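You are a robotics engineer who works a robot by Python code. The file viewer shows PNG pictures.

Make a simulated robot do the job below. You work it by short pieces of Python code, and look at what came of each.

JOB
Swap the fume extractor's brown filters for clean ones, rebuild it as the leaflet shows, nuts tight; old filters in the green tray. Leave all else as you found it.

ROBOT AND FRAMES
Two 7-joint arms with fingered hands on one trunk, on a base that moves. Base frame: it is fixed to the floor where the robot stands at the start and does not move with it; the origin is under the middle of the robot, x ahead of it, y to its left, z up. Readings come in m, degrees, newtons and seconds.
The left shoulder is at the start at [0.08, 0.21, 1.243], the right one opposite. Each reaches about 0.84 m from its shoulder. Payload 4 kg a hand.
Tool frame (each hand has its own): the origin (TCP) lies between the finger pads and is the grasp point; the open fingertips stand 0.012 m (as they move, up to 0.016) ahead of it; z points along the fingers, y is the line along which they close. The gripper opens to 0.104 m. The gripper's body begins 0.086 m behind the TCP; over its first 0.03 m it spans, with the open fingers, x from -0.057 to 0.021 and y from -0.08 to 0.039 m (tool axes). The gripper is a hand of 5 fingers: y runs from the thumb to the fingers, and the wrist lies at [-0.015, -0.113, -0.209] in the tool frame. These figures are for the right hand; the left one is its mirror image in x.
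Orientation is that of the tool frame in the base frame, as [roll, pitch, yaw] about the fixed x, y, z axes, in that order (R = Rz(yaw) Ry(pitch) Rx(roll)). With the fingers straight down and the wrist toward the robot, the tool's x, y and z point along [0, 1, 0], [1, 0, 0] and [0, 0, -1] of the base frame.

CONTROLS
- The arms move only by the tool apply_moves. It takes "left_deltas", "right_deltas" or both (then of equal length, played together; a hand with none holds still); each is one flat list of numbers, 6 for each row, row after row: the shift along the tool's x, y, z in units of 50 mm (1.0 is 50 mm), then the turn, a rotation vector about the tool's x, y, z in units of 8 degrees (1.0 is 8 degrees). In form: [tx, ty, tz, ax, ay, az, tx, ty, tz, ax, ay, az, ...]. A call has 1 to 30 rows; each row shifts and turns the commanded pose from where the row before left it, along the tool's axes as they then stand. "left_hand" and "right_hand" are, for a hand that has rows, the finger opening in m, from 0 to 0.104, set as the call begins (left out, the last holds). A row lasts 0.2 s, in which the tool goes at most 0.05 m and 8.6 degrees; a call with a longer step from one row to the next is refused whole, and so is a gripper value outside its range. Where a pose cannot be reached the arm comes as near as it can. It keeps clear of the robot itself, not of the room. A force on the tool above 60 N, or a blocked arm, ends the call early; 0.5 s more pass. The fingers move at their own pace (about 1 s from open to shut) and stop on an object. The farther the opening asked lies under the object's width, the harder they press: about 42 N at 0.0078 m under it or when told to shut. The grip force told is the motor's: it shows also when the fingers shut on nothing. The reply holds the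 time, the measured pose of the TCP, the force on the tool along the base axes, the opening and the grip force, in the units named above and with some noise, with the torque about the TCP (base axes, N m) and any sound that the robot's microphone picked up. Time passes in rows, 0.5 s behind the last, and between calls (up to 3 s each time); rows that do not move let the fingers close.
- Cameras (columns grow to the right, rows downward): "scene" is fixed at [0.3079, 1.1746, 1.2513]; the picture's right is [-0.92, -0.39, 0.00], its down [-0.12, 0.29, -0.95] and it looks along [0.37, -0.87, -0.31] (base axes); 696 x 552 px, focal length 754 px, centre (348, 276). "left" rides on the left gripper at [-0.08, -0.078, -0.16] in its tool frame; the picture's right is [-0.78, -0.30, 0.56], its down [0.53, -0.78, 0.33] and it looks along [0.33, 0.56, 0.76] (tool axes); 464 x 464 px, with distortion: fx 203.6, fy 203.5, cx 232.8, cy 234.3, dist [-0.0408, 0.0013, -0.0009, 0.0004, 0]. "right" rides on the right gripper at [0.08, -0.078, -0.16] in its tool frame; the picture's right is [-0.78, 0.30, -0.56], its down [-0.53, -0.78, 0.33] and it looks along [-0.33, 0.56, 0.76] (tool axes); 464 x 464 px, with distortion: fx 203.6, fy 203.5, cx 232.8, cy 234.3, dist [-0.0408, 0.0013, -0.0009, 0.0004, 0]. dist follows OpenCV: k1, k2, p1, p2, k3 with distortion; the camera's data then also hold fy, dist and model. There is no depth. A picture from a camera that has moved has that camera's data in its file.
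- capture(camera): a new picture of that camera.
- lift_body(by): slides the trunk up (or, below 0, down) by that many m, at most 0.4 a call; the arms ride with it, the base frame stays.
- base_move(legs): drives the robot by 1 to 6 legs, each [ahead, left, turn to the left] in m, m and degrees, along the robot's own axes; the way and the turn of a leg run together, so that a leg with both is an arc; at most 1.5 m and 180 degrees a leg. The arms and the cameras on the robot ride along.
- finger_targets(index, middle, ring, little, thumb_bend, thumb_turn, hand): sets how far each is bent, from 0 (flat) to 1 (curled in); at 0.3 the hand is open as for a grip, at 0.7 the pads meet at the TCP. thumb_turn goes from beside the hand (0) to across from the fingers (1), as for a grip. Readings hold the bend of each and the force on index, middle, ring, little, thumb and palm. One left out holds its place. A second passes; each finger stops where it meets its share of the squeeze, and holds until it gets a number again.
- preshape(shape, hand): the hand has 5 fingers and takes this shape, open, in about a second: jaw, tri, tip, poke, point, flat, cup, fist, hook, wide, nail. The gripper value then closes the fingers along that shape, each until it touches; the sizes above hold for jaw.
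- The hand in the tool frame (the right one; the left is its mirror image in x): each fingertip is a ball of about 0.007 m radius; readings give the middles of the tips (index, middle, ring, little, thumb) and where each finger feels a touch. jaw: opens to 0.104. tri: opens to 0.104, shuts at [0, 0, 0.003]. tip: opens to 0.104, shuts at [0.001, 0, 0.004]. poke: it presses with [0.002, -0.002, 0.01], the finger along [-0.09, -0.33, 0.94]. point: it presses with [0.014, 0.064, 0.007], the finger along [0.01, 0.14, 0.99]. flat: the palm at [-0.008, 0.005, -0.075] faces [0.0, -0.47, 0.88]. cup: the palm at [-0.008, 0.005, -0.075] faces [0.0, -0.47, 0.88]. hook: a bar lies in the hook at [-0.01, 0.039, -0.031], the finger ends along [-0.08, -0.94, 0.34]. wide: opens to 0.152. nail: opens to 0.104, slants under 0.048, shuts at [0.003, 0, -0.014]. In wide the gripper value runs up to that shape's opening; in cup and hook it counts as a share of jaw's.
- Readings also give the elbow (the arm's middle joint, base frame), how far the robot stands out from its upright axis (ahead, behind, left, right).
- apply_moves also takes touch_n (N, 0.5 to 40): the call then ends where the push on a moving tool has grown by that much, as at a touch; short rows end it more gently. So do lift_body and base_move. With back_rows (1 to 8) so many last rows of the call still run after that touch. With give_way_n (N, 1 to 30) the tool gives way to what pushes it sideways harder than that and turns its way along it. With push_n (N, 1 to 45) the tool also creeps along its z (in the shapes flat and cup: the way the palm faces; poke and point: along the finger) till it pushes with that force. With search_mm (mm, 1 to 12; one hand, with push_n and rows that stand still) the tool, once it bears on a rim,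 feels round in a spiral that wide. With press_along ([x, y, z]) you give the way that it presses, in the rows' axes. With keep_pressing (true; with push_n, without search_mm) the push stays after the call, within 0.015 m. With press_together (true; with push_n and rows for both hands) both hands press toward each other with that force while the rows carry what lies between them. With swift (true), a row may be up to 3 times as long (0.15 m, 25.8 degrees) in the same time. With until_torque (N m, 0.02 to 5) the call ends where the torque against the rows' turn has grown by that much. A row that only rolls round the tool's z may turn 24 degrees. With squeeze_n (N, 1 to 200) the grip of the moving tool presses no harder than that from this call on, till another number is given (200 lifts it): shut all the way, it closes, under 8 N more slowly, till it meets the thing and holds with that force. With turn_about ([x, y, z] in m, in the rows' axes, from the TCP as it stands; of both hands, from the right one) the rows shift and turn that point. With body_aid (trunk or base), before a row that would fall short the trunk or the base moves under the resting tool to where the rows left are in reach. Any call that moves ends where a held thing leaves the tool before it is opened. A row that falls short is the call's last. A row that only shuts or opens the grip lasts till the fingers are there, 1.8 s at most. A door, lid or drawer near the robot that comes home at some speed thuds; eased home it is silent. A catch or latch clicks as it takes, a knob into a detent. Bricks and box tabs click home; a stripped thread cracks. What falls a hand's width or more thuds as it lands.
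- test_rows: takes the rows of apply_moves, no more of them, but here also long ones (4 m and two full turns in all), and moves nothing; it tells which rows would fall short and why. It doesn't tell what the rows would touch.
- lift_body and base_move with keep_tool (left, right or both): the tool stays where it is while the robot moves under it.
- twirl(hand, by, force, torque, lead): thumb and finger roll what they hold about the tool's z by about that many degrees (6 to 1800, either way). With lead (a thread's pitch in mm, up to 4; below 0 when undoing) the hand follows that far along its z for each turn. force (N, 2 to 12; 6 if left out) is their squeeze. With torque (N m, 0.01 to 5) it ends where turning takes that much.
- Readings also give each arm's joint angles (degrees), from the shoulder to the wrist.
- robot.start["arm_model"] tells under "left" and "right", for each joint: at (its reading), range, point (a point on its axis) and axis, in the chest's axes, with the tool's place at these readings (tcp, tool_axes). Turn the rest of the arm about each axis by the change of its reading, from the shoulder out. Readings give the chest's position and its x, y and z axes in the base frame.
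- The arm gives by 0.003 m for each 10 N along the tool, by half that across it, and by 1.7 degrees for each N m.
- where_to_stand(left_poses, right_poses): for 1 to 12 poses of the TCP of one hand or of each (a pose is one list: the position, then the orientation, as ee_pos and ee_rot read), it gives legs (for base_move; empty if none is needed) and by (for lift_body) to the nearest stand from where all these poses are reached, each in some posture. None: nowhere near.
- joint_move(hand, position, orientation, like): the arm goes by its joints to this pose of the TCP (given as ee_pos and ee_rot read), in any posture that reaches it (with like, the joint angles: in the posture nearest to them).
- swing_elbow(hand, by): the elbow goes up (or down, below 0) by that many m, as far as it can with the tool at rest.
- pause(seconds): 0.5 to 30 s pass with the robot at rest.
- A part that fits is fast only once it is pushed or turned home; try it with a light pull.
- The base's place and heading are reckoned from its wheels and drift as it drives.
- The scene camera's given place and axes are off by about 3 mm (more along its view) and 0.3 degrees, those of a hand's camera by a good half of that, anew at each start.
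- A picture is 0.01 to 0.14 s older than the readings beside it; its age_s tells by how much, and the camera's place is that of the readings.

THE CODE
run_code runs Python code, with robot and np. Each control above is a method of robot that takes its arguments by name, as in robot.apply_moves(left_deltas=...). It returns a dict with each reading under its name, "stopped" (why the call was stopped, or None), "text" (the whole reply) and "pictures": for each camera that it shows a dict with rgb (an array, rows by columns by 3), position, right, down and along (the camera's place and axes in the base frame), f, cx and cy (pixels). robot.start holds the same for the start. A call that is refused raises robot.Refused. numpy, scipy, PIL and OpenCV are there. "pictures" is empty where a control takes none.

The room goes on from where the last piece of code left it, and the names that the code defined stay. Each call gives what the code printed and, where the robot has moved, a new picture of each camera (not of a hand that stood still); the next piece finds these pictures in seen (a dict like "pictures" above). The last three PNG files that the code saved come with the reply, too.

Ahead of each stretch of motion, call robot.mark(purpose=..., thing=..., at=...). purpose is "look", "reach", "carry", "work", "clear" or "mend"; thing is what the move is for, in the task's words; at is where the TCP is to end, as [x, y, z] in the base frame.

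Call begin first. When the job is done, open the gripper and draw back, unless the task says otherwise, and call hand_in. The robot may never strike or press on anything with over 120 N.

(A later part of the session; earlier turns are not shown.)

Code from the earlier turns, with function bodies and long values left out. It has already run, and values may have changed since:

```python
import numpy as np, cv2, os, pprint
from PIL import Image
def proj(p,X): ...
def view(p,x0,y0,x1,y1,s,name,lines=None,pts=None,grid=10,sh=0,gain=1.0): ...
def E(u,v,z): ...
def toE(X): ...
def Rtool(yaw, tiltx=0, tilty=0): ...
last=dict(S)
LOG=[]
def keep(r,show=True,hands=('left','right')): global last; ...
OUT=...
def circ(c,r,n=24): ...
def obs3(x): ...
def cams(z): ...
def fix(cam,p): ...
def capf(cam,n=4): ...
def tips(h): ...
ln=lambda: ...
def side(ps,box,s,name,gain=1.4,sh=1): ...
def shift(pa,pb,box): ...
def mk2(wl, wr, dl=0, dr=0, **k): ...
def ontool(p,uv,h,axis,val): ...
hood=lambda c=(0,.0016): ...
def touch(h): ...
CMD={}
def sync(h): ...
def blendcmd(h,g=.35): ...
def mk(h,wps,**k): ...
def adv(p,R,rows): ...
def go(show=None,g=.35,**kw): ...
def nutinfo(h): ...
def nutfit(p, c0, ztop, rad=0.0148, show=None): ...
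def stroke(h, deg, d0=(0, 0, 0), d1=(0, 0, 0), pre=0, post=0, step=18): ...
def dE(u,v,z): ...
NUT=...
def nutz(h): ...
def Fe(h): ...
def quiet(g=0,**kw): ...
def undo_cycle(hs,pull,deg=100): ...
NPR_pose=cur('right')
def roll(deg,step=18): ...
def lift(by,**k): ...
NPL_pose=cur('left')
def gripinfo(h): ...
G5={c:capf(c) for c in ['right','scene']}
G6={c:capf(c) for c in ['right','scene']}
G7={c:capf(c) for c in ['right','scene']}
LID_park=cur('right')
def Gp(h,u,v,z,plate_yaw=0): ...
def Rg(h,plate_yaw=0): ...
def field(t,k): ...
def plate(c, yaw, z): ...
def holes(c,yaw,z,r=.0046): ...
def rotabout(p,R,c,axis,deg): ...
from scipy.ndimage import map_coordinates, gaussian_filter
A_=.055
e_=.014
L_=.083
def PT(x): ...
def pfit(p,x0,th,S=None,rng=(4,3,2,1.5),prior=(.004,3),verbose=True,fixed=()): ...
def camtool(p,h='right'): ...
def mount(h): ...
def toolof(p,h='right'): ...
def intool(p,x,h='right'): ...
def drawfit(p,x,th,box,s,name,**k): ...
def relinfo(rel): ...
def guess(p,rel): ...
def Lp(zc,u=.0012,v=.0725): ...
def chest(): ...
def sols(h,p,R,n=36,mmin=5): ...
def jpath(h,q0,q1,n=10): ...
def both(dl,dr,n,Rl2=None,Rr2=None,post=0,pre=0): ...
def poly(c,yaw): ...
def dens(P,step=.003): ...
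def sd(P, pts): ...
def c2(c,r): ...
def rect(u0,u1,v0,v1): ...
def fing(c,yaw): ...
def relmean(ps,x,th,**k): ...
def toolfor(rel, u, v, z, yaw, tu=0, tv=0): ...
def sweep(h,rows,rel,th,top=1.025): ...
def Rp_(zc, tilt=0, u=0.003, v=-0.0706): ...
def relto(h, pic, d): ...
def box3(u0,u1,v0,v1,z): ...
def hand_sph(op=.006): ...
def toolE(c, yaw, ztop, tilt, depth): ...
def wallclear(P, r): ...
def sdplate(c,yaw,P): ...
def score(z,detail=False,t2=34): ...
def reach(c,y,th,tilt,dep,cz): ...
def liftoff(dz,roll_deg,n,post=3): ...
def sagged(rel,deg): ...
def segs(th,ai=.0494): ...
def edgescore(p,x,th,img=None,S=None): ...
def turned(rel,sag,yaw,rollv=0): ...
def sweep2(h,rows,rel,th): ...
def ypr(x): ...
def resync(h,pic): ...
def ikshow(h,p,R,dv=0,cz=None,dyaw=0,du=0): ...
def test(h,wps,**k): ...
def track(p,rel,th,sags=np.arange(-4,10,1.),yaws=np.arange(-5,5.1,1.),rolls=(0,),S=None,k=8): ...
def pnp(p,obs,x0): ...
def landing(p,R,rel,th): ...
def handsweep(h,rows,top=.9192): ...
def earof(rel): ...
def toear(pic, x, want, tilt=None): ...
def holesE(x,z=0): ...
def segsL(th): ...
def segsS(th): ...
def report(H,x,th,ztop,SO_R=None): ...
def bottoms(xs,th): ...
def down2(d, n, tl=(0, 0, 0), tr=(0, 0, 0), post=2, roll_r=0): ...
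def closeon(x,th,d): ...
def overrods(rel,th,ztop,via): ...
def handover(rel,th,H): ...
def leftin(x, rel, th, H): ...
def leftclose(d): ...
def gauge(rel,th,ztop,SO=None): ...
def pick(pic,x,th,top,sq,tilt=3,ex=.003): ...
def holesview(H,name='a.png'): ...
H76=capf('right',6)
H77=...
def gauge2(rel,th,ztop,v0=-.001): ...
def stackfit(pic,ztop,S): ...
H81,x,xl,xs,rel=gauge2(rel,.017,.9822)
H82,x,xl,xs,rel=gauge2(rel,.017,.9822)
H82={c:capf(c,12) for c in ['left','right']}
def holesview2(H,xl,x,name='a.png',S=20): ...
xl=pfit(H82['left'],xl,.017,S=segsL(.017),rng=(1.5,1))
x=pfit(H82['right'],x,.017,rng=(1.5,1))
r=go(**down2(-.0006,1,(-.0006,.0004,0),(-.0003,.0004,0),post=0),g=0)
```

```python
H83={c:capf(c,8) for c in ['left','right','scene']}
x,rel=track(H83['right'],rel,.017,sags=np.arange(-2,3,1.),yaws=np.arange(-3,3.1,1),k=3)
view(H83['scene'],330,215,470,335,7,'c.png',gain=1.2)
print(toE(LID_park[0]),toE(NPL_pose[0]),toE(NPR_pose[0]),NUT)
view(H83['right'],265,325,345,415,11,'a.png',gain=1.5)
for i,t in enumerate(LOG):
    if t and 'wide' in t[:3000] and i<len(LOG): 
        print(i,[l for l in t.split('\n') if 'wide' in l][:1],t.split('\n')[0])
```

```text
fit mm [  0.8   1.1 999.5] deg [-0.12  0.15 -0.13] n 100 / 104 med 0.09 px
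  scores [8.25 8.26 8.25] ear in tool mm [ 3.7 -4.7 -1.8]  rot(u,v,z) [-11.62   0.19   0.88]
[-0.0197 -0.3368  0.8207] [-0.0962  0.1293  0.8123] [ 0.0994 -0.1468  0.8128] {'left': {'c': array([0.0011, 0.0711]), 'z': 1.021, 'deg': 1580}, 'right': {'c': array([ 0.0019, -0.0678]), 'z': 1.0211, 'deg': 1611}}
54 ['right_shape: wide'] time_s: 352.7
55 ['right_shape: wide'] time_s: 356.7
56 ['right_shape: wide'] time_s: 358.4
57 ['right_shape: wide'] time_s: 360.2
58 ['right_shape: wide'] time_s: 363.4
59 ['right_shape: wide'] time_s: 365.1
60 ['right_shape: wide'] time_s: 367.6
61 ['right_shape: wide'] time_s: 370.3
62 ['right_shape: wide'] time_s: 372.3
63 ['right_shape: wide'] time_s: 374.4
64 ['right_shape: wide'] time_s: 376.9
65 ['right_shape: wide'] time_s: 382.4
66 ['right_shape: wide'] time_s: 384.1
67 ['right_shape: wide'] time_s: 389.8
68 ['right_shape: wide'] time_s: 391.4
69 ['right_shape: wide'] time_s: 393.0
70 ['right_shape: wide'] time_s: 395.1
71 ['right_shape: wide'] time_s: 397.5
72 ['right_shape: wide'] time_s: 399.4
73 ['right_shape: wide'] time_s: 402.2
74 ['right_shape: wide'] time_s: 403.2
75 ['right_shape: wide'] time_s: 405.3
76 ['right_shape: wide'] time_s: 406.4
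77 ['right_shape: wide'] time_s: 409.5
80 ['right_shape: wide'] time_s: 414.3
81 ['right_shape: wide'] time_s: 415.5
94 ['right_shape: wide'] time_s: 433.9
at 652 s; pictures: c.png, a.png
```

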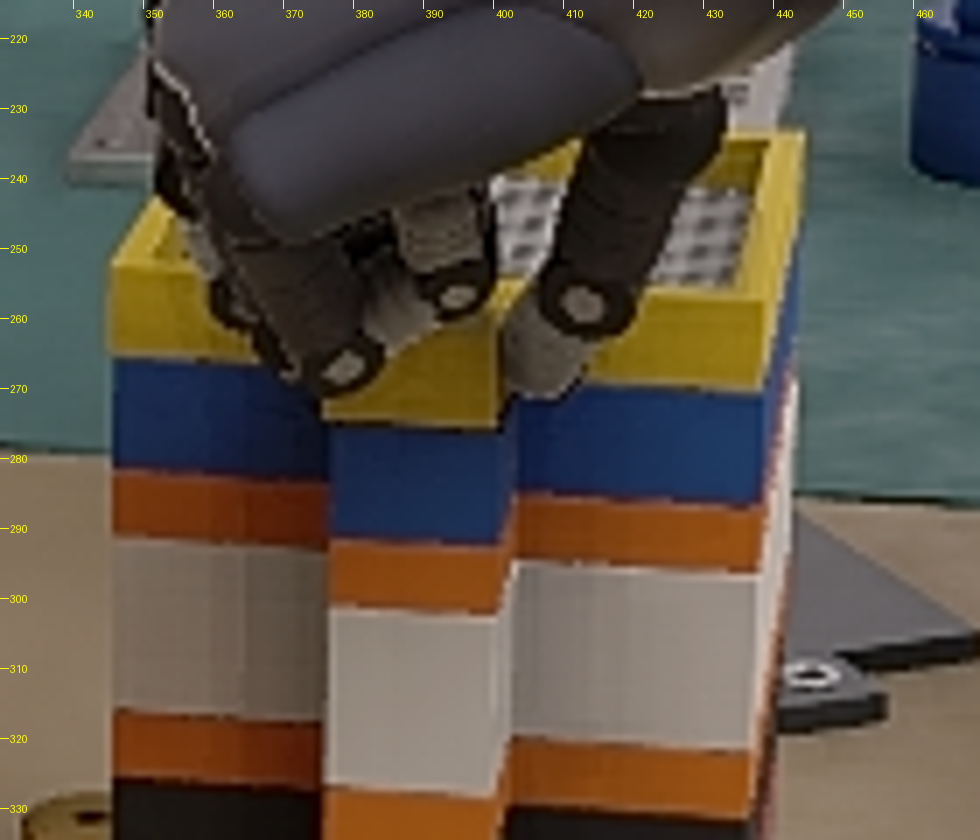

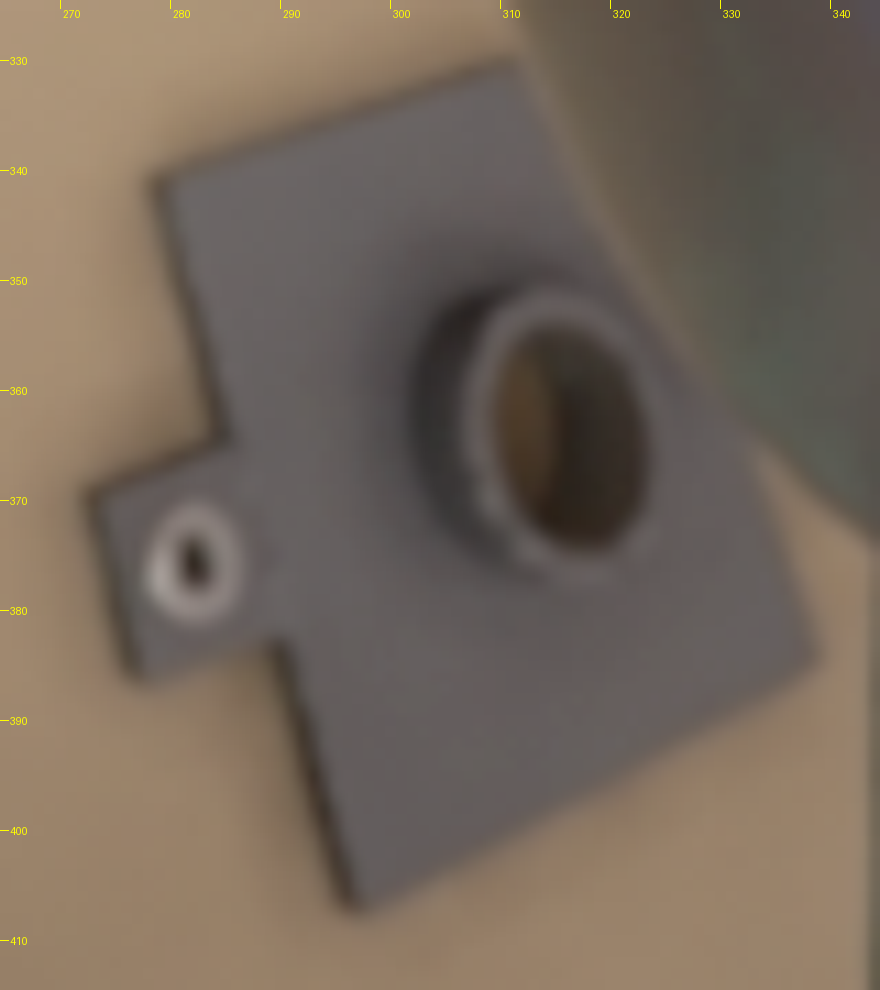

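```python
for i in list(range(53,66)):
    t=LOG[i].split('\n')
    print(i,t[0],*[l[:230] for l in t if l.startswith(('right_ee_pos','right_ee_rot','right_gripper_w','right_grasp','right_touch','right_finger f','right_contact','stopped','heard','right_fingertips'))],sep='\n   ')
print(LOG[-1])
Image.fromarray(np.hstack([(g['right'] if 'right' in g else g)['rgb'] for g in (G5,G6,G7)]).astype(np.uint8)).save('a.png')
```

```text
right_gripper_width: 0.0453
   right_grasp_force: 0.0
   right_finger forces: [0.1, 0.0, 0.0, 0.1, 0.0, 0.0]
   right_fingertips: [[0.0008, 0.0287, 0.0041], [-0.0083, -0.0043, -0.0476], [-0.0247, -0.0069, -0.0561], [-0.0359, -0.0077, -0.0619], [0.0008, -0.0309, 0.0031]]
54
   time_s: 352.7
   right_ee_pos: [0.6346, 0.1592, 1.0781]
   right_ee_rot: [180.0, 0.2, 113.2]
   right_contact_force: [-0.5, 0.0, -1.1]
   right_gripper_width: 0.1504
   right_grasp_force: 0.0
   right_finger forces: [0.1, 0.0, 0.0, 0.1, 0.0, 0.0]
   right_fingertips: [[0.0059, 0.0824, -0.0139], [-0.0114, 0.0783, -0.0116], [-0.0277, 0.0733, -0.0114], [-0.0468, 0.0686, -0.0291], [-0.0005, -0.0832, -0.0145]]
55
   time_s: 356.7
   right_ee_pos: [0.5956, 0.3241, 1.1141]
   right_ee_rot: [-179.8, 0.4, 103.0]
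   right_contact_force: [0.3, -0.3, -0.1]
   right_gripper_width: 0.1253
   right_grasp_force: 0.0
   right_finger forces: [0.1, 0.1, 0.1, 0.0, 0.1, 0.1]
   right_fingertips: [[0.0059, 0.0688, -0.0041], [-0.0116, 0.0702, -0.0033], [-0.0277, 0.0711, -0.0071], [-0.0435, 0.0664, -0.0274], [0.0002, -0.0715, -0.0041]]
56
   time_s: 358.4
   right_ee_pos: [0.5955, 0.3245, 1.0242]
   right_ee_rot: [-179.8, 0.3, 103.1]
   right_contact_force: [0.1, 0.0, 0.0]
   right_gripper_width: 0.1253
   right_grasp_force: 0.0
   right_finger forces: [0.0, 0.0, 0.0, 0.0, 0.1, 0.1]
   right_fingertips: [[0.0059, 0.0688, -0.0041], [-0.0116, 0.0702, -0.0033], [-0.0277, 0.0711, -0.0071], [-0.0435, 0.0664, -0.0274], [0.0002, -0.0715, -0.0041]]
57
   time_s: 360.2
   right_ee_pos: [0.5962, 0.3238, 1.0245]
   right_ee_rot: [-179.8, 0.4, 103.0]
   right_contact_force: [-0.4, -1.2, 0.2]
   right_gripper_width: 0.1253
   right_grasp_force: 0.0
   right_finger forces: [0.0, 0.0, 0.0, 0.0, 0.0, 0.0]
   right_fingertips: [[0.0059, 0.0688, -0.0041], [-0.0116, 0.0702, -0.0033], [-0.0277, 0.0711, -0.0071], [-0.0435, 0.0664, -0.0274], [0.0002, -0.0715, -0.0041]]
   stopped in row 7 (left hand): the force on the tool changed by as much as was asked; the commanded pose now lies on the row's line, as far along as the tool got
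58
   time_s: 363.4
   right_ee_pos: [0.596, 0.3247, 0.9977]
   right_ee_rot: [-179.8, 0.4, 103.0]
   right_contact_force: [0.1, 0.4, -0.5]
   right_gripper_width: 0.1253
   right_grasp_force: 0.0
   right_finger forces: [0.1, 0.1, 0.0, 0.0, 0.0, 0.0]
   right_fingertips: [[0.0059, 0.0688, -0.0041], [-0.0116, 0.0702, -0.0033], [-0.0277, 0.0711, -0.0071], [-0.0435, 0.0664, -0.0274], [0.0002, -0.0715, -0.0041]]
59
   time_s: 365.1
   right_ee_pos: [0.5969, 0.324, 1.002]
   right_ee_rot: [180.0, -0.2, 102.9]
   right_contact_force: [0.9, 0.8, 11.1]
   right_gripper_width: 0.1006
   right_grasp_force: 14.2
   right_finger forces: [5.1, 1.8, 0.2, 0.1, 9.7, 0.1]
   right_fingertips: [[0.0058, 0.0589, 0.0013], [-0.0106, 0.0572, 0.0033], [-0.0283, 0.0592, -0.0008], [-0.0431, 0.0499, -0.0159], [0.0007, -0.0608, 0.0002]]
   right_touch: [[0.0061, 0.0564, -0.0061], [-0.0108, 0.0543, 0.0033], -, -, [0.001, -0.0543, -0.006]]
60
   time_s: 367.6
   right_ee_pos: [0.5996, 0.3269, 1.0147]
   right_ee_rot: [-179.6, -0.9, 103.1]
   right_contact_force: [0.9, 0.7, 1.6]
   right_gripper_width: 0.1018
   right_grasp_force: 0.0
   right_finger forces: [1.1, 0.4, 0.0, 0.0, 0.6, 0.0]
   right_fingertips: [[0.0066, 0.0554, 0.004], [-0.0105, 0.0564, 0.0048], [-0.028, 0.0561, -0.0002], [-0.0425, 0.0508, -0.0162], [0.0007, -0.0608, 0.0002]]
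   right_touch: [[0.0058, 0.0516, 0.0062], [-0.0107, 0.0516, 0.0068], -, -, [-0.0008, -0.0591, 0.0076]]
   stopped in row 1 (right hand): the force on the tool passed its limit at 72 N (the readings are from after the stop); the commanded pose is now the measured one
61
   time_s: 370.3
   right_ee_pos: [0.5927, 0.3224, 1.0173]
   right_ee_rot: [179.8, -0.2, 103.1]
   right_contact_force: [-3.4, -0.3, 2.6]
   right_gripper_width: 0.0402
   right_grasp_force: 16.3
   right_finger forces: [7.4, 2.9, 0.0, 0.0, 13.5, 0.1]
   right_fingertips: [[0.006, 0.0293, 0.004], [-0.0113, 0.0291, 0.0028], [-0.0271, 0.0359, -0.0001], [-0.0426, 0.0281, -0.0117], [0.0008, -0.0204, 0.0013]]
   right_touch: [[0.0059, 0.0263, 0.005], [-0.0099, 0.0241, 0.0028], -, -, [-0.0005, -0.017, 0.0015]]
62
   time_s: 372.3
   right_ee_pos: [0.5933, 0.3219, 1.0232]
   right_ee_rot: [179.9, -0.1, 103.0]
   right_contact_force: [-3.8, 0.0, -2.1]
   right_gripper_width: 0.0384
   right_grasp_force: 16.1
   right_finger forces: [6.6, 3.6, 0.1, 0.0, 12.3, 0.0]
   right_fingertips: [[0.006, 0.0297, 0.0044], [-0.0112, 0.0301, 0.004], [-0.0277, 0.0239, -0.0004], [-0.0426, 0.0281, -0.0117], [0.0008, -0.0204, 0.0013]]
   right_touch: [[0.0049, 0.0249, 0.004], [-0.01, 0.025, 0.0029], -, -, [-0.0003, -0.017, 0.0016]]
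63
   time_s: 374.4
   right_ee_pos: [0.5935, 0.3213, 1.0304]
   right_ee_rot: [179.9, -0.2, 102.8]
   right_contact_force: [-0.6, -0.3, -1.6]
   right_gripper_width: 0.0394
   right_grasp_force: 11.1
   right_finger forces: [5.1, 3.4, 0.0, 0.1, 8.6, 0.0]
   right_fingertips: [[0.006, 0.0297, 0.0044], [-0.0112, 0.0301, 0.004], [-0.0277, 0.0239, -0.0004], [-0.0426, 0.0281, -0.0117], [0.0008, -0.0204, 0.0013]]
   right_touch: [[0.004, 0.026, 0.0042], [-0.0082, 0.0244, 0.004], -, -, [-0.0002, -0.016, 0.0025]]
64
   time_s: 376.9
   right_ee_pos: [0.5916, 0.3204, 1.0522]
   right_ee_rot: [179.9, -0.2, 102.9]
   right_contact_force: [-0.4, 0.1, -1.5]
   right_gripper_width: 0.0374
   right_grasp_force: 14.2
   right_finger forces: [7.5, 4.7, 0.0, 0.0, 12.2, 0.1]
   right_fingertips: [[0.006, 0.0297, 0.0044], [-0.0112, 0.0301, 0.004], [-0.0277, 0.0239, -0.0004], [-0.0431, 0.0257, -0.0113], [0.001, -0.0188, 0.0021]]
   right_touch: [[0.0046, 0.0256, 0.005], [-0.0104, 0.0249, 0.0044], -, -, [-0.0005, -0.0161, 0.0015]]
65
   time_s: 382.4
   right_ee_pos: [0.6525, -0.0143, 0.8278]
   right_ee_rot: [179.6, 0.2, 133.0]
   right_contact_force: [0.8, 0.0, -1.5]
   right_gripper_width: 0.0367
   right_grasp_force: 10.2
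   right_finger forces: [4.7, 3.4, 0.0, 0.0, 7.7, 0.0]
   right_fingertips: [[0.006, 0.0297, 0.0044], [-0.0112, 0.0301, 0.004], [-0.0267, 0.0236, 0.0002], [-0.0431, 0.0257, -0.0113], [0.0011, -0.0197, 0.0032]]
   right_touch: [[0.0039, 0.0266, 0.004], [-0.0101, 0.0251, 0.0034], -, -, [-0.0009, -0.0163, 0.0027]]
time_s: 652.0
left_ee_pos: [0.5786, 0.3913, 0.997]
left_ee_rot: [179.9, 30.3, 103.3]
left_contact_force: [1.5, 0.3, 1.6]
left_ft_torque: [0.0, -0.05, 0.0]
left_gripper_width: 0.0272
left_grasp_force: 8.8
left_shape: tip
left_bend: [0.59, 1.0, 1.0, 1.0, 0.62, 1.0]
left_finger forces: [8.3, 0.1, 0.1, 0.0, 8.1, 0.0]
left_fingertips: [[0.0001, 0.0207, 0.0043], [0.0074, -0.0022, -0.0587], [0.025, -0.0049, -0.0647], [0.0377, -0.0058, -0.0711], [-0.0004, -0.018, 0.0014]]
left_touch: [[-0.0006, 0.0173, 0.0028], -, -, -, [0.0001, -0.0105, 0.0019]]
left_joint angles: [73.5, 36.2, -100.7, 112.4, 44.4, -55.9, 33.2]
left_elbow: [0.1584, 0.5466, 1.0955]
right_ee_pos: [0.6174, 0.2516, 0.9973]
right_ee_rot: [-180.0, -11.6, 101.9]
right_contact_force: [-0.1, -0.1, -0.4]
right_ft_torque: [-0.03, -0.01, 0.0]
right_gripper_width: 0.0174
right_grasp_force: 21.4
right_shape: tri
right_bend: [0.64, 0.64, 1.0, 1.0, 0.59, 1.0]
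right_finger forces: [12.7, 7.6, 0.1, 0.0, 20.2, 0.1]
right_fingertips: [[0.0083, 0.015, 0.004], [-0.0093, 0.0153, 0.0036], [-0.0257, -0.0052, -0.0659], [-0.0376, -0.0049, -0.0704], [-0.0013, -0.0223, 0.0036]]
right_touch: [[0.0076, 0.0099, 0.0041], [-0.0093, 0.0107, 0.0037], -, -, [-0.0011, -0.0166, 0.0031]]
right_joint angles: [33.7, -10.2, -57.2, 124.3, -21.5, -81.5, 35.5]
right_elbow: [0.3352, -0.0086, 1.0396]
trunk travel left (down, up): [-0.709, 0.131]
robot x, y, heading: [0.2345, 0.1494, 26.9]
stands out: [0.472, 0.27, 0.463, 0.299]
chest position: [0.2359, 0.1522, 1.3321]
chest axes: [[0.8898, 0.4564, -0.0014], [-0.4564, 0.8898, -0.0006], [0.0009, 0.0012, 1.0]]
stops so far: 1, the hardest at 72 N
stopped: the force on the tool changed by as much as was asked; the commanded pose is now the measured one
at 652 s; pictures: a.png
```

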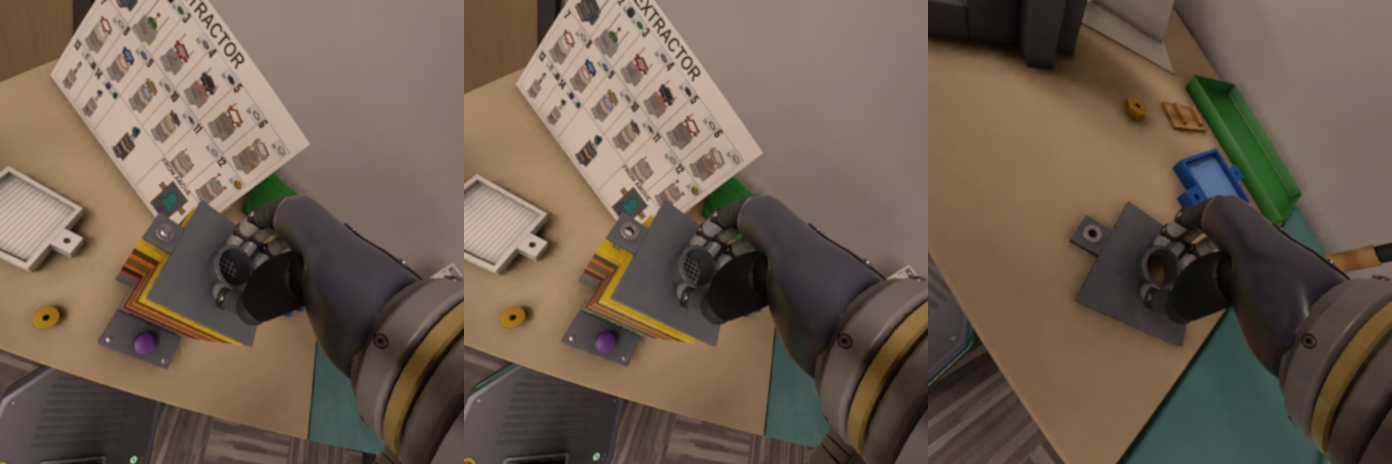

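```python
def segsLid(th=.007,full=True):
    S=[((A_,-.050,0),(A_,.051,0)),((.051,A_,0),(.018,A_,0)),((e_,.059,0),(e_,.080,0)),((.011,L_,0),(-.011,L_,0)),((-.018,A_,0),(-.051,A_,0)),((-A_,.05,-th),(-A_,-.05,-th)),
       ((-.051,-A_,0),(-.02,-A_,0)),((.02,-A_,0),(.051,-A_,0)),((.011,-L_,0),(-.011,-L_,0))]
    return S
pic=H77['right']
S_=segsLid()
S77=[((A_,-.050,0),(A_,.051,0)),((.051,A_,-.007),(.018,A_,-.007)),((.011,L_,-.007),(-.011,L_,-.007)),((-.018,A_,-.007),(-.051,A_,-.007)),((-A_,.05,-.007),(-A_,-.05,-.007)),((-.051,-A_,0),(-.02,-A_,0)),((.02,-A_,0),(.051,-A_,0)),((.011,-L_,0),(-.011,-L_,0))]
XL=pfit(pic,(-.0154,-.3343,.807,0,0,30),.007,S=S77,fixed=(2,3,4),rng=(2,1.5,1))
c,R=PT(XL);O=np.c_[OUT,np.zeros(len(OUT))]
view(pic,135,315,245,425,9,'a.png',gain=1.5,lines=[c+O@R.T]+[c+circ((0,s*.069,.0016),.0105)@R.T for s in (1,-1)]+[c+circ((0,0,.015),.022)@R.T])
resync('right',H83['right']);resync('left',H83['left'])
p,R=CMD['right'];LIDH=(E(-.0154,-.3343,.853),Rtool(30))
rr=test('right',[(p+dE(0,-.045,0),R),(E(-.005,-.25,.93),Rtool(20,tilty=3)),LIDH],vmax=.04,amax=7);handsweep('right',rr,.999)
p,R=CMD['left'];NLH=(NPL_pose[0]+[0,0,.032],Rtool(-10))
rl=test('left',[(p+dE(0,.04,0.003),R),(E(-.05,.135,.95),Rtool(-5,tilty=-15)),NLH],vmax=.035,amax=7);handsweep('left',rl,.999)
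```

```text
fit mm [ -11.9 -336.8  807. ] deg [-0.   -0.   30.35] n 72 / 122 med 0.31 px
10 every row is in reach
0 [ 0.006 -0.082  0.997] rod 0.016 stack 0.002
1 [ 0.005 -0.114  0.994] rod 0.037 stack 0.021
2 [ 0.003 -0.148  0.981] rod 0.063 stack 0.049
3 [ 0.    -0.181  0.965] rod 0.089 stack 0.076
4 [-0.002 -0.214  0.948] rod 0.115 stack 0.102
5 [-0.005 -0.246  0.93 ] rod 0.141 stack 0.128
6 [-0.008 -0.275  0.907] rod 0.165 stack 0.153
7 [-0.011 -0.302  0.882] rod 0.189 stack 0.178
8 [-0.014 -0.326  0.86 ] rod 0.210 stack 0.200
9 [-0.015 -0.334  0.853] rod 0.218 stack 0.207
9 every row is in reach
0 [-0.     0.083  0.997] rod 0.015 stack 0.005
1 [-0.005  0.106  0.994] rod 0.023 stack 0.007
2 [-0.019  0.122  0.981] rod 0.031 stack 0.020
3 [-0.038  0.13   0.961] rod 0.035 stack 0.025
4 [-0.055  0.133  0.937] rod 0.039 stack 0.027
5 [-0.068  0.133  0.908] rod 0.040 stack 0.025
6 [-0.081  0.131  0.879] rod 0.044 stack 0.028
7 [-0.092  0.13   0.853] rod 0.050 stack 0.035
8 [-0.096  0.129  0.844] rod 0.053 stack 0.038
at 652 s; pictures: scene, a.png
```

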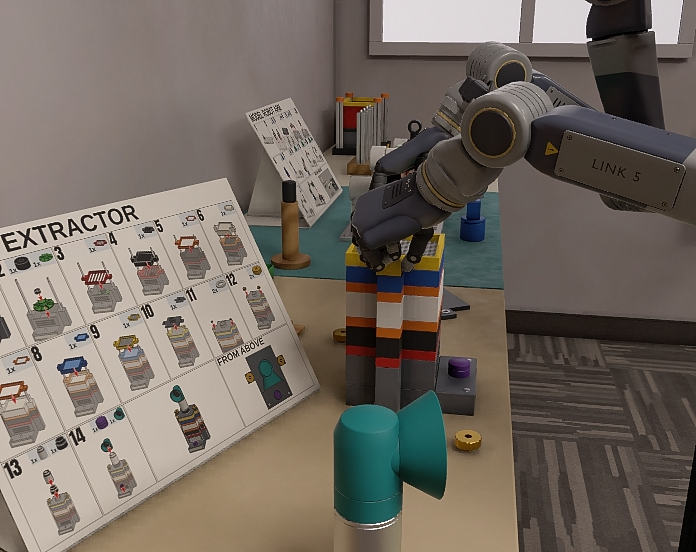

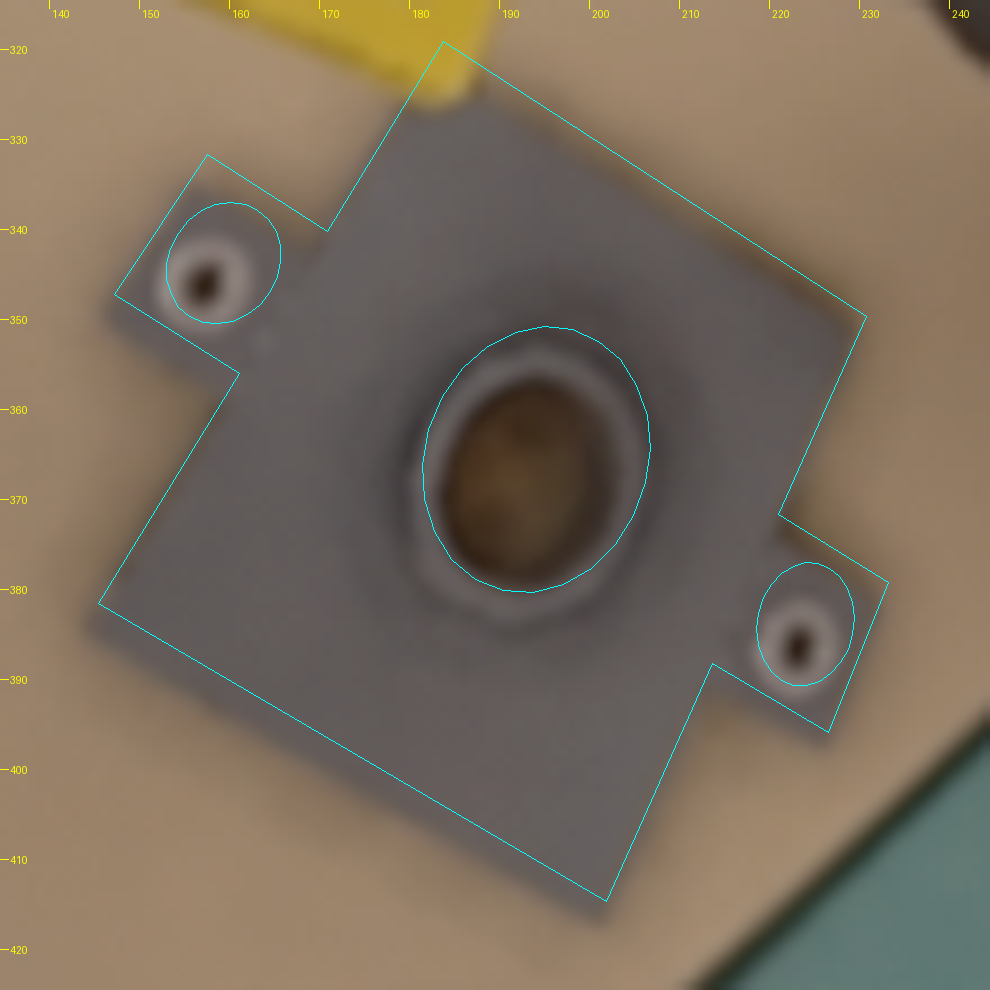

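```python
STOP=[((A_,-.050,0),(A_,.045,0)),((.035,A_,0),(.018,A_,0)),((.011,L_,0),(-.011,L_,0)),((-.018,A_,0),(-.051,A_,0)),((-A_,.05,0),(-A_,-.05,0)),((-.051,-A_,0),(-.02,-A_,0)),((.02,-A_,0),(.051,-A_,0)),((.011,-L_,0),(-.011,-L_,0))]
XL=pfit(pic,(-.0165,-.3365,.807,0,0,30),.007,S=STOP,fixed=(2,3,4),rng=(1.5,1))
def washfit(p,x,s,ro=.0085,ri=.0043):
    c,R=PT(x);g=gaussian_filter(p['rgb'].astype(float).sum(2),.5);a=np.linspace(0,2*np.pi,36,endpoint=False);n=np.c_[np.cos(a),np.sin(a),0*a]
    def sc(d,parts=False):
        o=np.array([d[0]*1e-3,s*.069+d[1]*1e-3,.0016])
        f=lambda r:map_coordinates(g,proj(p,c+(o+n*r)@R.T)[:,::-1].T,order=3,mode='nearest')
        return -(np.mean(f(ro-.0012)-f(ro+.0012))+.5*np.mean(f(ri+.0012)-f(ri-.0012)))
    from scipy.optimize import minimize
    best=min(((sc((i,j)),i,j) for i in np.arange(-2,2.1,.5) for j in np.arange(-2,2.1,.5)))
    return minimize(sc,best[1:],method='Nelder-Mead',options=dict(xatol=.01,initial_simplex=np.array(best[1:])+np.array([[0,0],[.3,0],[0,.3]]))).x
print([washfit(pic,XL,s).round(2) for s in (1,-1)])
c,R=PT(XL)
view(pic,135,315,245,425,9,'a.png',gain=1.5,lines=[c+O@R.T]+[c+circ((0,s*.069,.0016),.0085)@R.T for s in (1,-1)]+[c+circ((0,0,.015),.022)@R.T])
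```

```text
fit mm [ -16.8 -338.1  807. ] deg [-0.   -0.   30.68] n 64 / 114 med 0.13 px
[array([ 0.32, -0.35]), array([-0.09, -1.78])]
at 652 s; pictures: a.png
```

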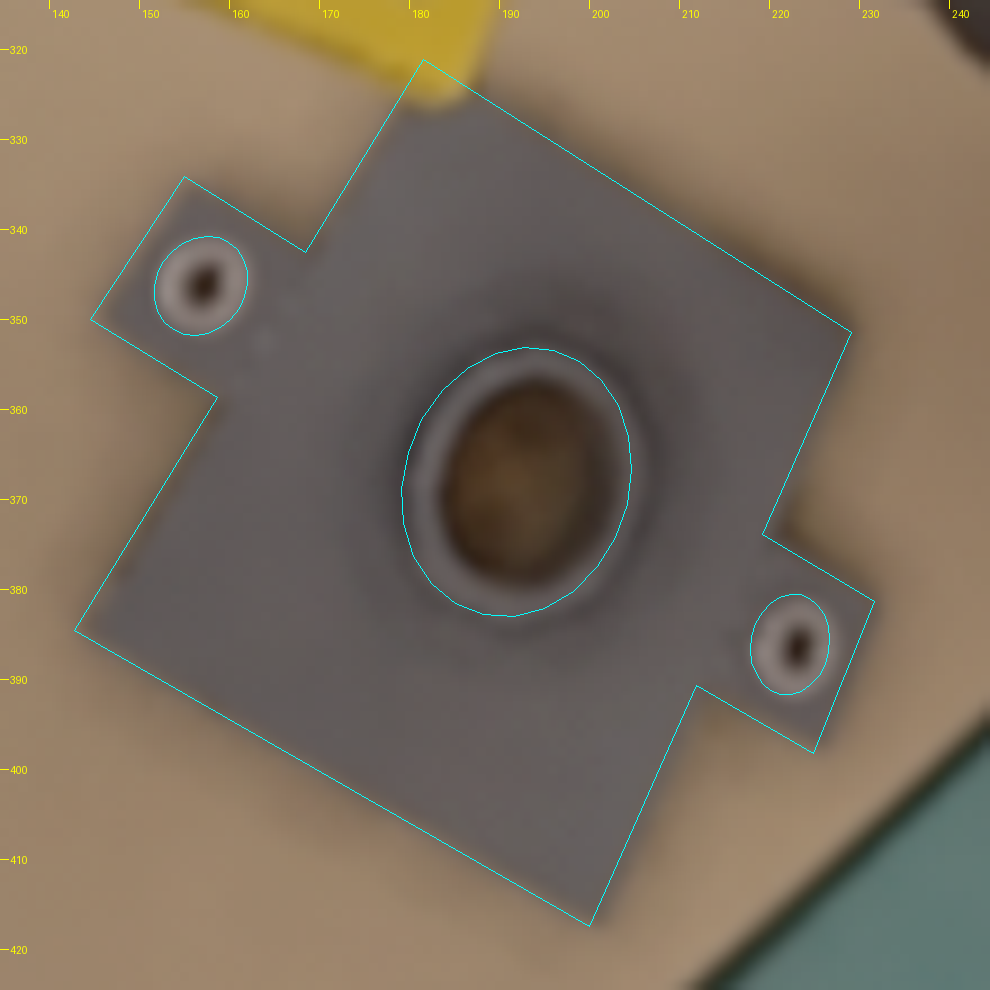

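```python
pic=H76;P0,R0=toolof(pic)
cL,RLid=PT(np.array([-.016,-.337,.807,0,0,30.5]))
pts=[];
for (du,dv,z) in [(0,0,.853),(-.005,.03,.865),(0,.05,.88),(0.004,.07,.90),(0.008,.09,.92)]:
    P_,R_=E(-.016+du,-.337+dv,z),Rtool(30)
    q=[P0+R0@R_.T@(cL+RLid@np.array([0,s*.069,0])-P_) for s in (1,0,-1)];pts+=q
    print((du,dv,z),proj(pic,np.array(q)).round().tolist())
view(pic,0,0,464,464,2,'a.png',pts=pts,grid=50)
```

```text
(0, 0, 0.853) [[151.0, 246.0], [207.0, 277.0], [253.0, 303.0]]
(-0.005, 0.03, 0.865) [[167.0, 271.0], [219.0, 298.0], [261.0, 320.0]]
(0, 0.05, 0.88) [[169.0, 291.0], [218.0, 315.0], [260.0, 335.0]]
(0.004, 0.07, 0.9) [[170.0, 309.0], [217.0, 331.0], [256.0, 348.0]]
(0.008, 0.09, 0.92) [[171.0, 325.0], [215.0, 344.0], [253.0, 360.0]]
at 652 s; pictures: a.png
```

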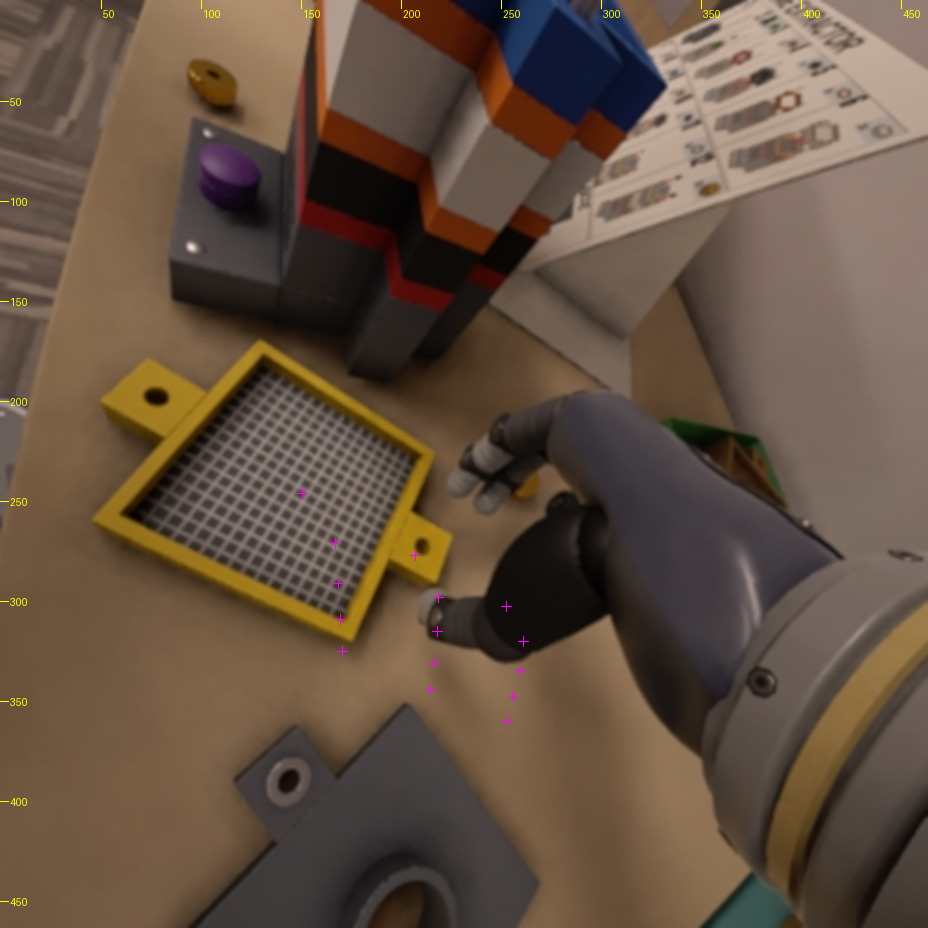

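```python
p,R=CMD['right'];LIDH=(E(-.012,-.267,.90),Rtool(30))
wr=[(p+dE(0,-.045,0),R),LIDH]
p,R=CMD['left']
wl=[(p+dE(0,.04,0.003),R),(E(-.05,.135,.95),Rtool(-5,tilty=-15)),NLH]
kw=mk2(wl,wr,dl=2,dr=2,vmax=.035,amax=7)
t=robot.test_rows(**kw)['text'];print(t.split('\n')[0])
robot.mark(purpose='reach',thing='lid (right hand) and left nut (left hand)',at=[float(a) for a in E(-.016,-.337,.82)])
r=go(**kw,right_hand=.064,left_hand=.046)
H84={c:capf(c,10) for c in ['left','right']}
pic=H84['right']
SL2=[((A_,-.050,0),(A_,.05,0)),((.05,A_,-.007),(.018,A_,-.007)),((.011,L_,-.007),(-.011,L_,-.007)),((-.018,A_,-.007),(-.051,A_,-.007)),((-A_,.05,-.007),(-A_,-.05,-.007)),((-.051,-A_,0),(-.02,-A_,0)),((.011,-L_,0),(-.011,-L_,0)),((-e_,-.06,0),(-e_,-.08,0)),((e_,.06,0),(e_,.08,0))]
c,R=PT(np.array([-.016,-.337,.807,0,0,30.5]))
view(pic,130,250,300,420,6,'a.png',gain=1.5,lines=[c+O@R.T,c+(O-[0,0,.007])@R.T]+[c+circ((0,0,.015),.022)@R.T])
```

```text
every row is in reach
t 655.7 stopped: None
  left E [-0.0963  0.1279  0.8437] rot [-179.9, 0.1, 93.2] F [0.0, 0.5, -0.3] T [0.0, 0.04, 0.01] w 0.0462 g 0.1
     q [90.3, 43.4, -142.5, 107.4, 0.9, -41.6, 42.5] elbow [-0.4309  0.3461  1.1278] ff [0.0, 0.1, 0.0, 0.0, 0.0, 0.0]
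  right E [-0.0132 -0.27    0.898 ] rot [179.8, 0.1, 132.9] F [-1.1, -0.3, -0.2] T [0.0, 0.0, 0.02] w 0.0659 g 0.1
     q [34.4, -21.0, 3.4, 115.9, 31.7, -72.9, -56.5] elbow [-0.3796 -0.2232  1.0606] ff [0.0, 0.0, 0.0, 0.0, 0.0, 0.0]
  > left joints allow a turn about the tool's z of: [40.0, -160.0]
  > right joints allow a turn about the tool's z of: [10.0, -60.0]
  > stops so far: 1, the hardest at 72 N
    left measured-commanded mm [-0.1179 -1.4093 -0.6   ] deg [-0.11  0.09  0.29]
    right measured-commanded mm [-1.1769 -2.963  -2.    ] deg [ 0.06 -0.21 -0.01]
at 656 s; pictures: scene, right, left, a.png
```

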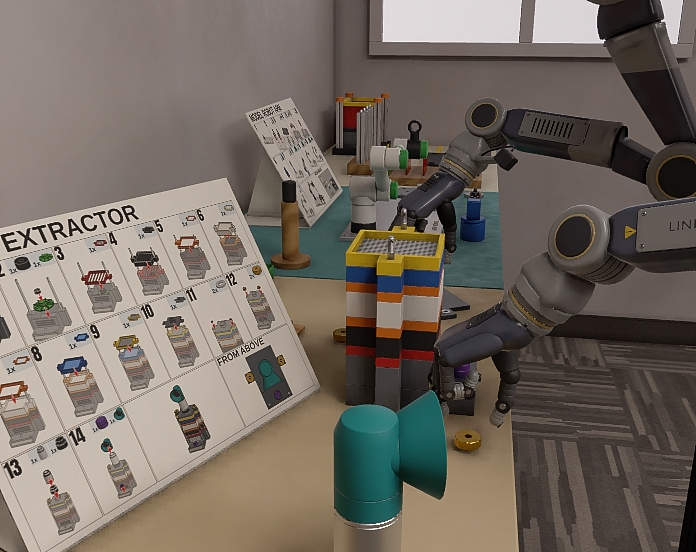

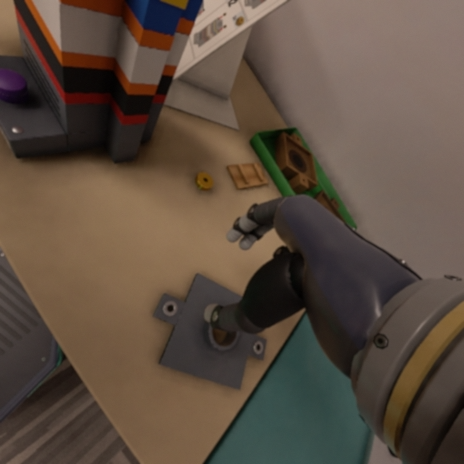

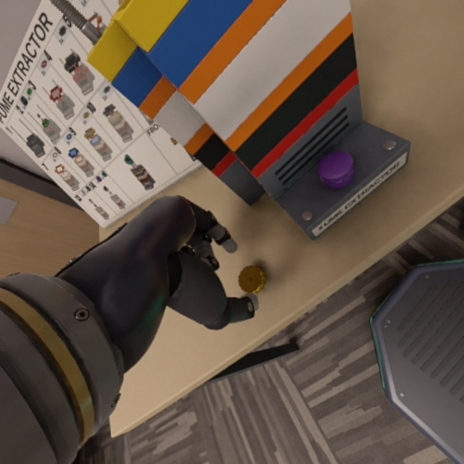

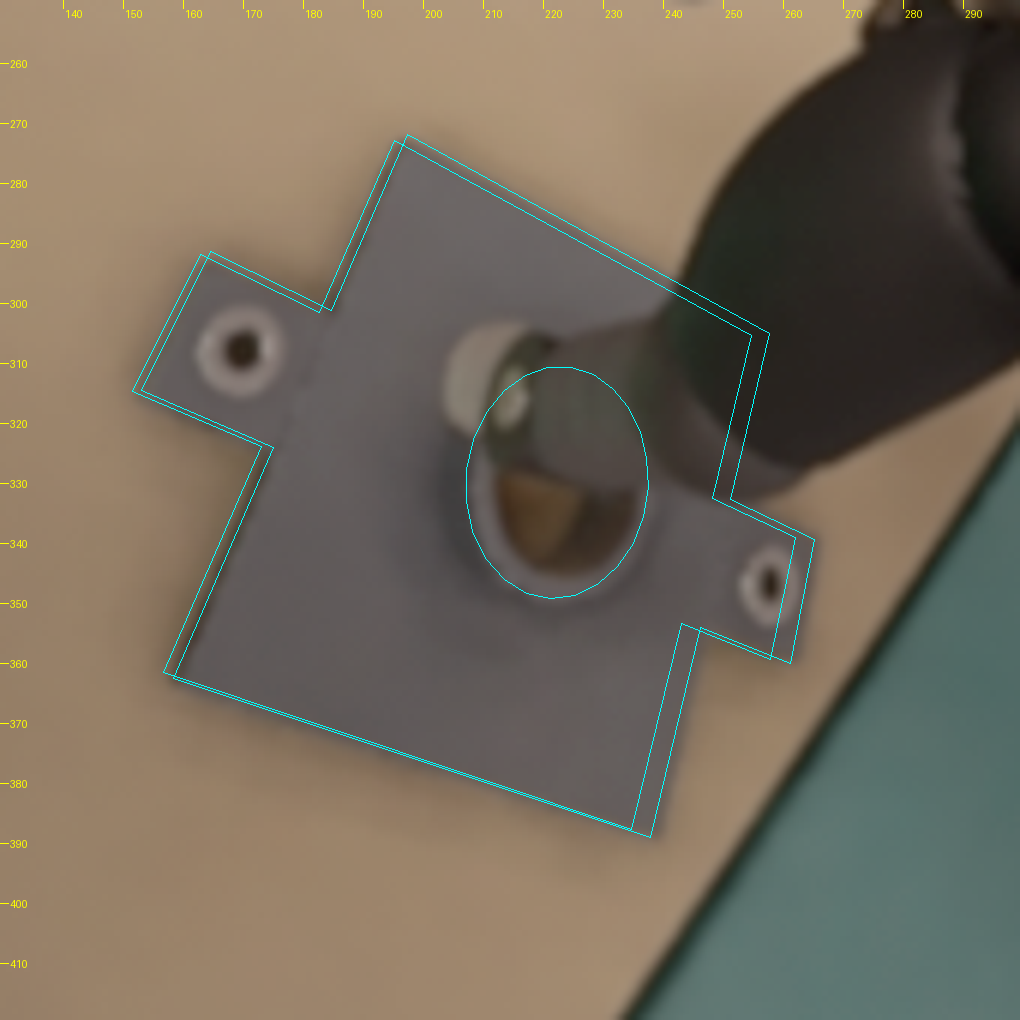

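```python
SL2=[((A_,.05,0),(A_,-.02,0)),((.05,A_,-.007),(.018,A_,-.007)),((.011,L_,-.007),(-.011,L_,-.007)),((-.018,A_,-.007),(-.051,A_,-.007)),((-A_,.05,0),(-A_,-.05,0)),((-.051,-A_,0),(-.02,-A_,0)),((.011,-L_,0),(-.011,-L_,0)),((-e_,-.06,0),(-e_,-.08,0)),((e_,.06,0),(e_,.08,0)),((-e_,.06,0),(-e_,.08,0)),((e_,-.068,0),(e_,-.08,0))]
XL=pfit(pic,(-.016,-.3375,.807,0,0,30.5),.007,S=SL2,fixed=(3,4),rng=(1.5,1))
print([washfit(pic,XL,s).round(2) for s in (1,-1)])
c,R=PT(XL)
view(pic,145,265,275,395,8,'a.png',gain=1.5,lines=[c+O@R.T,c+(O-[0,0,.007])@R.T]+[c+circ((0,0,.015),.022)@R.T]+[c+circ((0,s*.069,.0016),.0085)@R.T for s in (1,-1)])
pl=H84['left']
cn,n,e=nutfit(pl,NPL_pose[0],.814);print(toE(cn),n,e)
view(pl,215,235,285,325,11,'c.png',gain=1.8,lines=[circ(cn,.015),circ(cn-[0,0,.014],.015),circ(cn,.004)])
Pl,Rl_=toolof(pl,'left');print('nut top in tool',(Rl_.T@(cn-Pl)*1e3).round(1))
```

```text
fit mm [ -16.8 -337.   810.2] deg [-0.    0.   31.16] n 116 / 122 med 0.09 px
[array([0.37, 0.8 ]), array([-0.76,  0.26])]
[-0.0987  0.1298  0.814 ] 23 0.00037323779091131366
nut top in tool [ 1.  -2.8 29.3]
at 656 s; pictures: a.png, c.png
```

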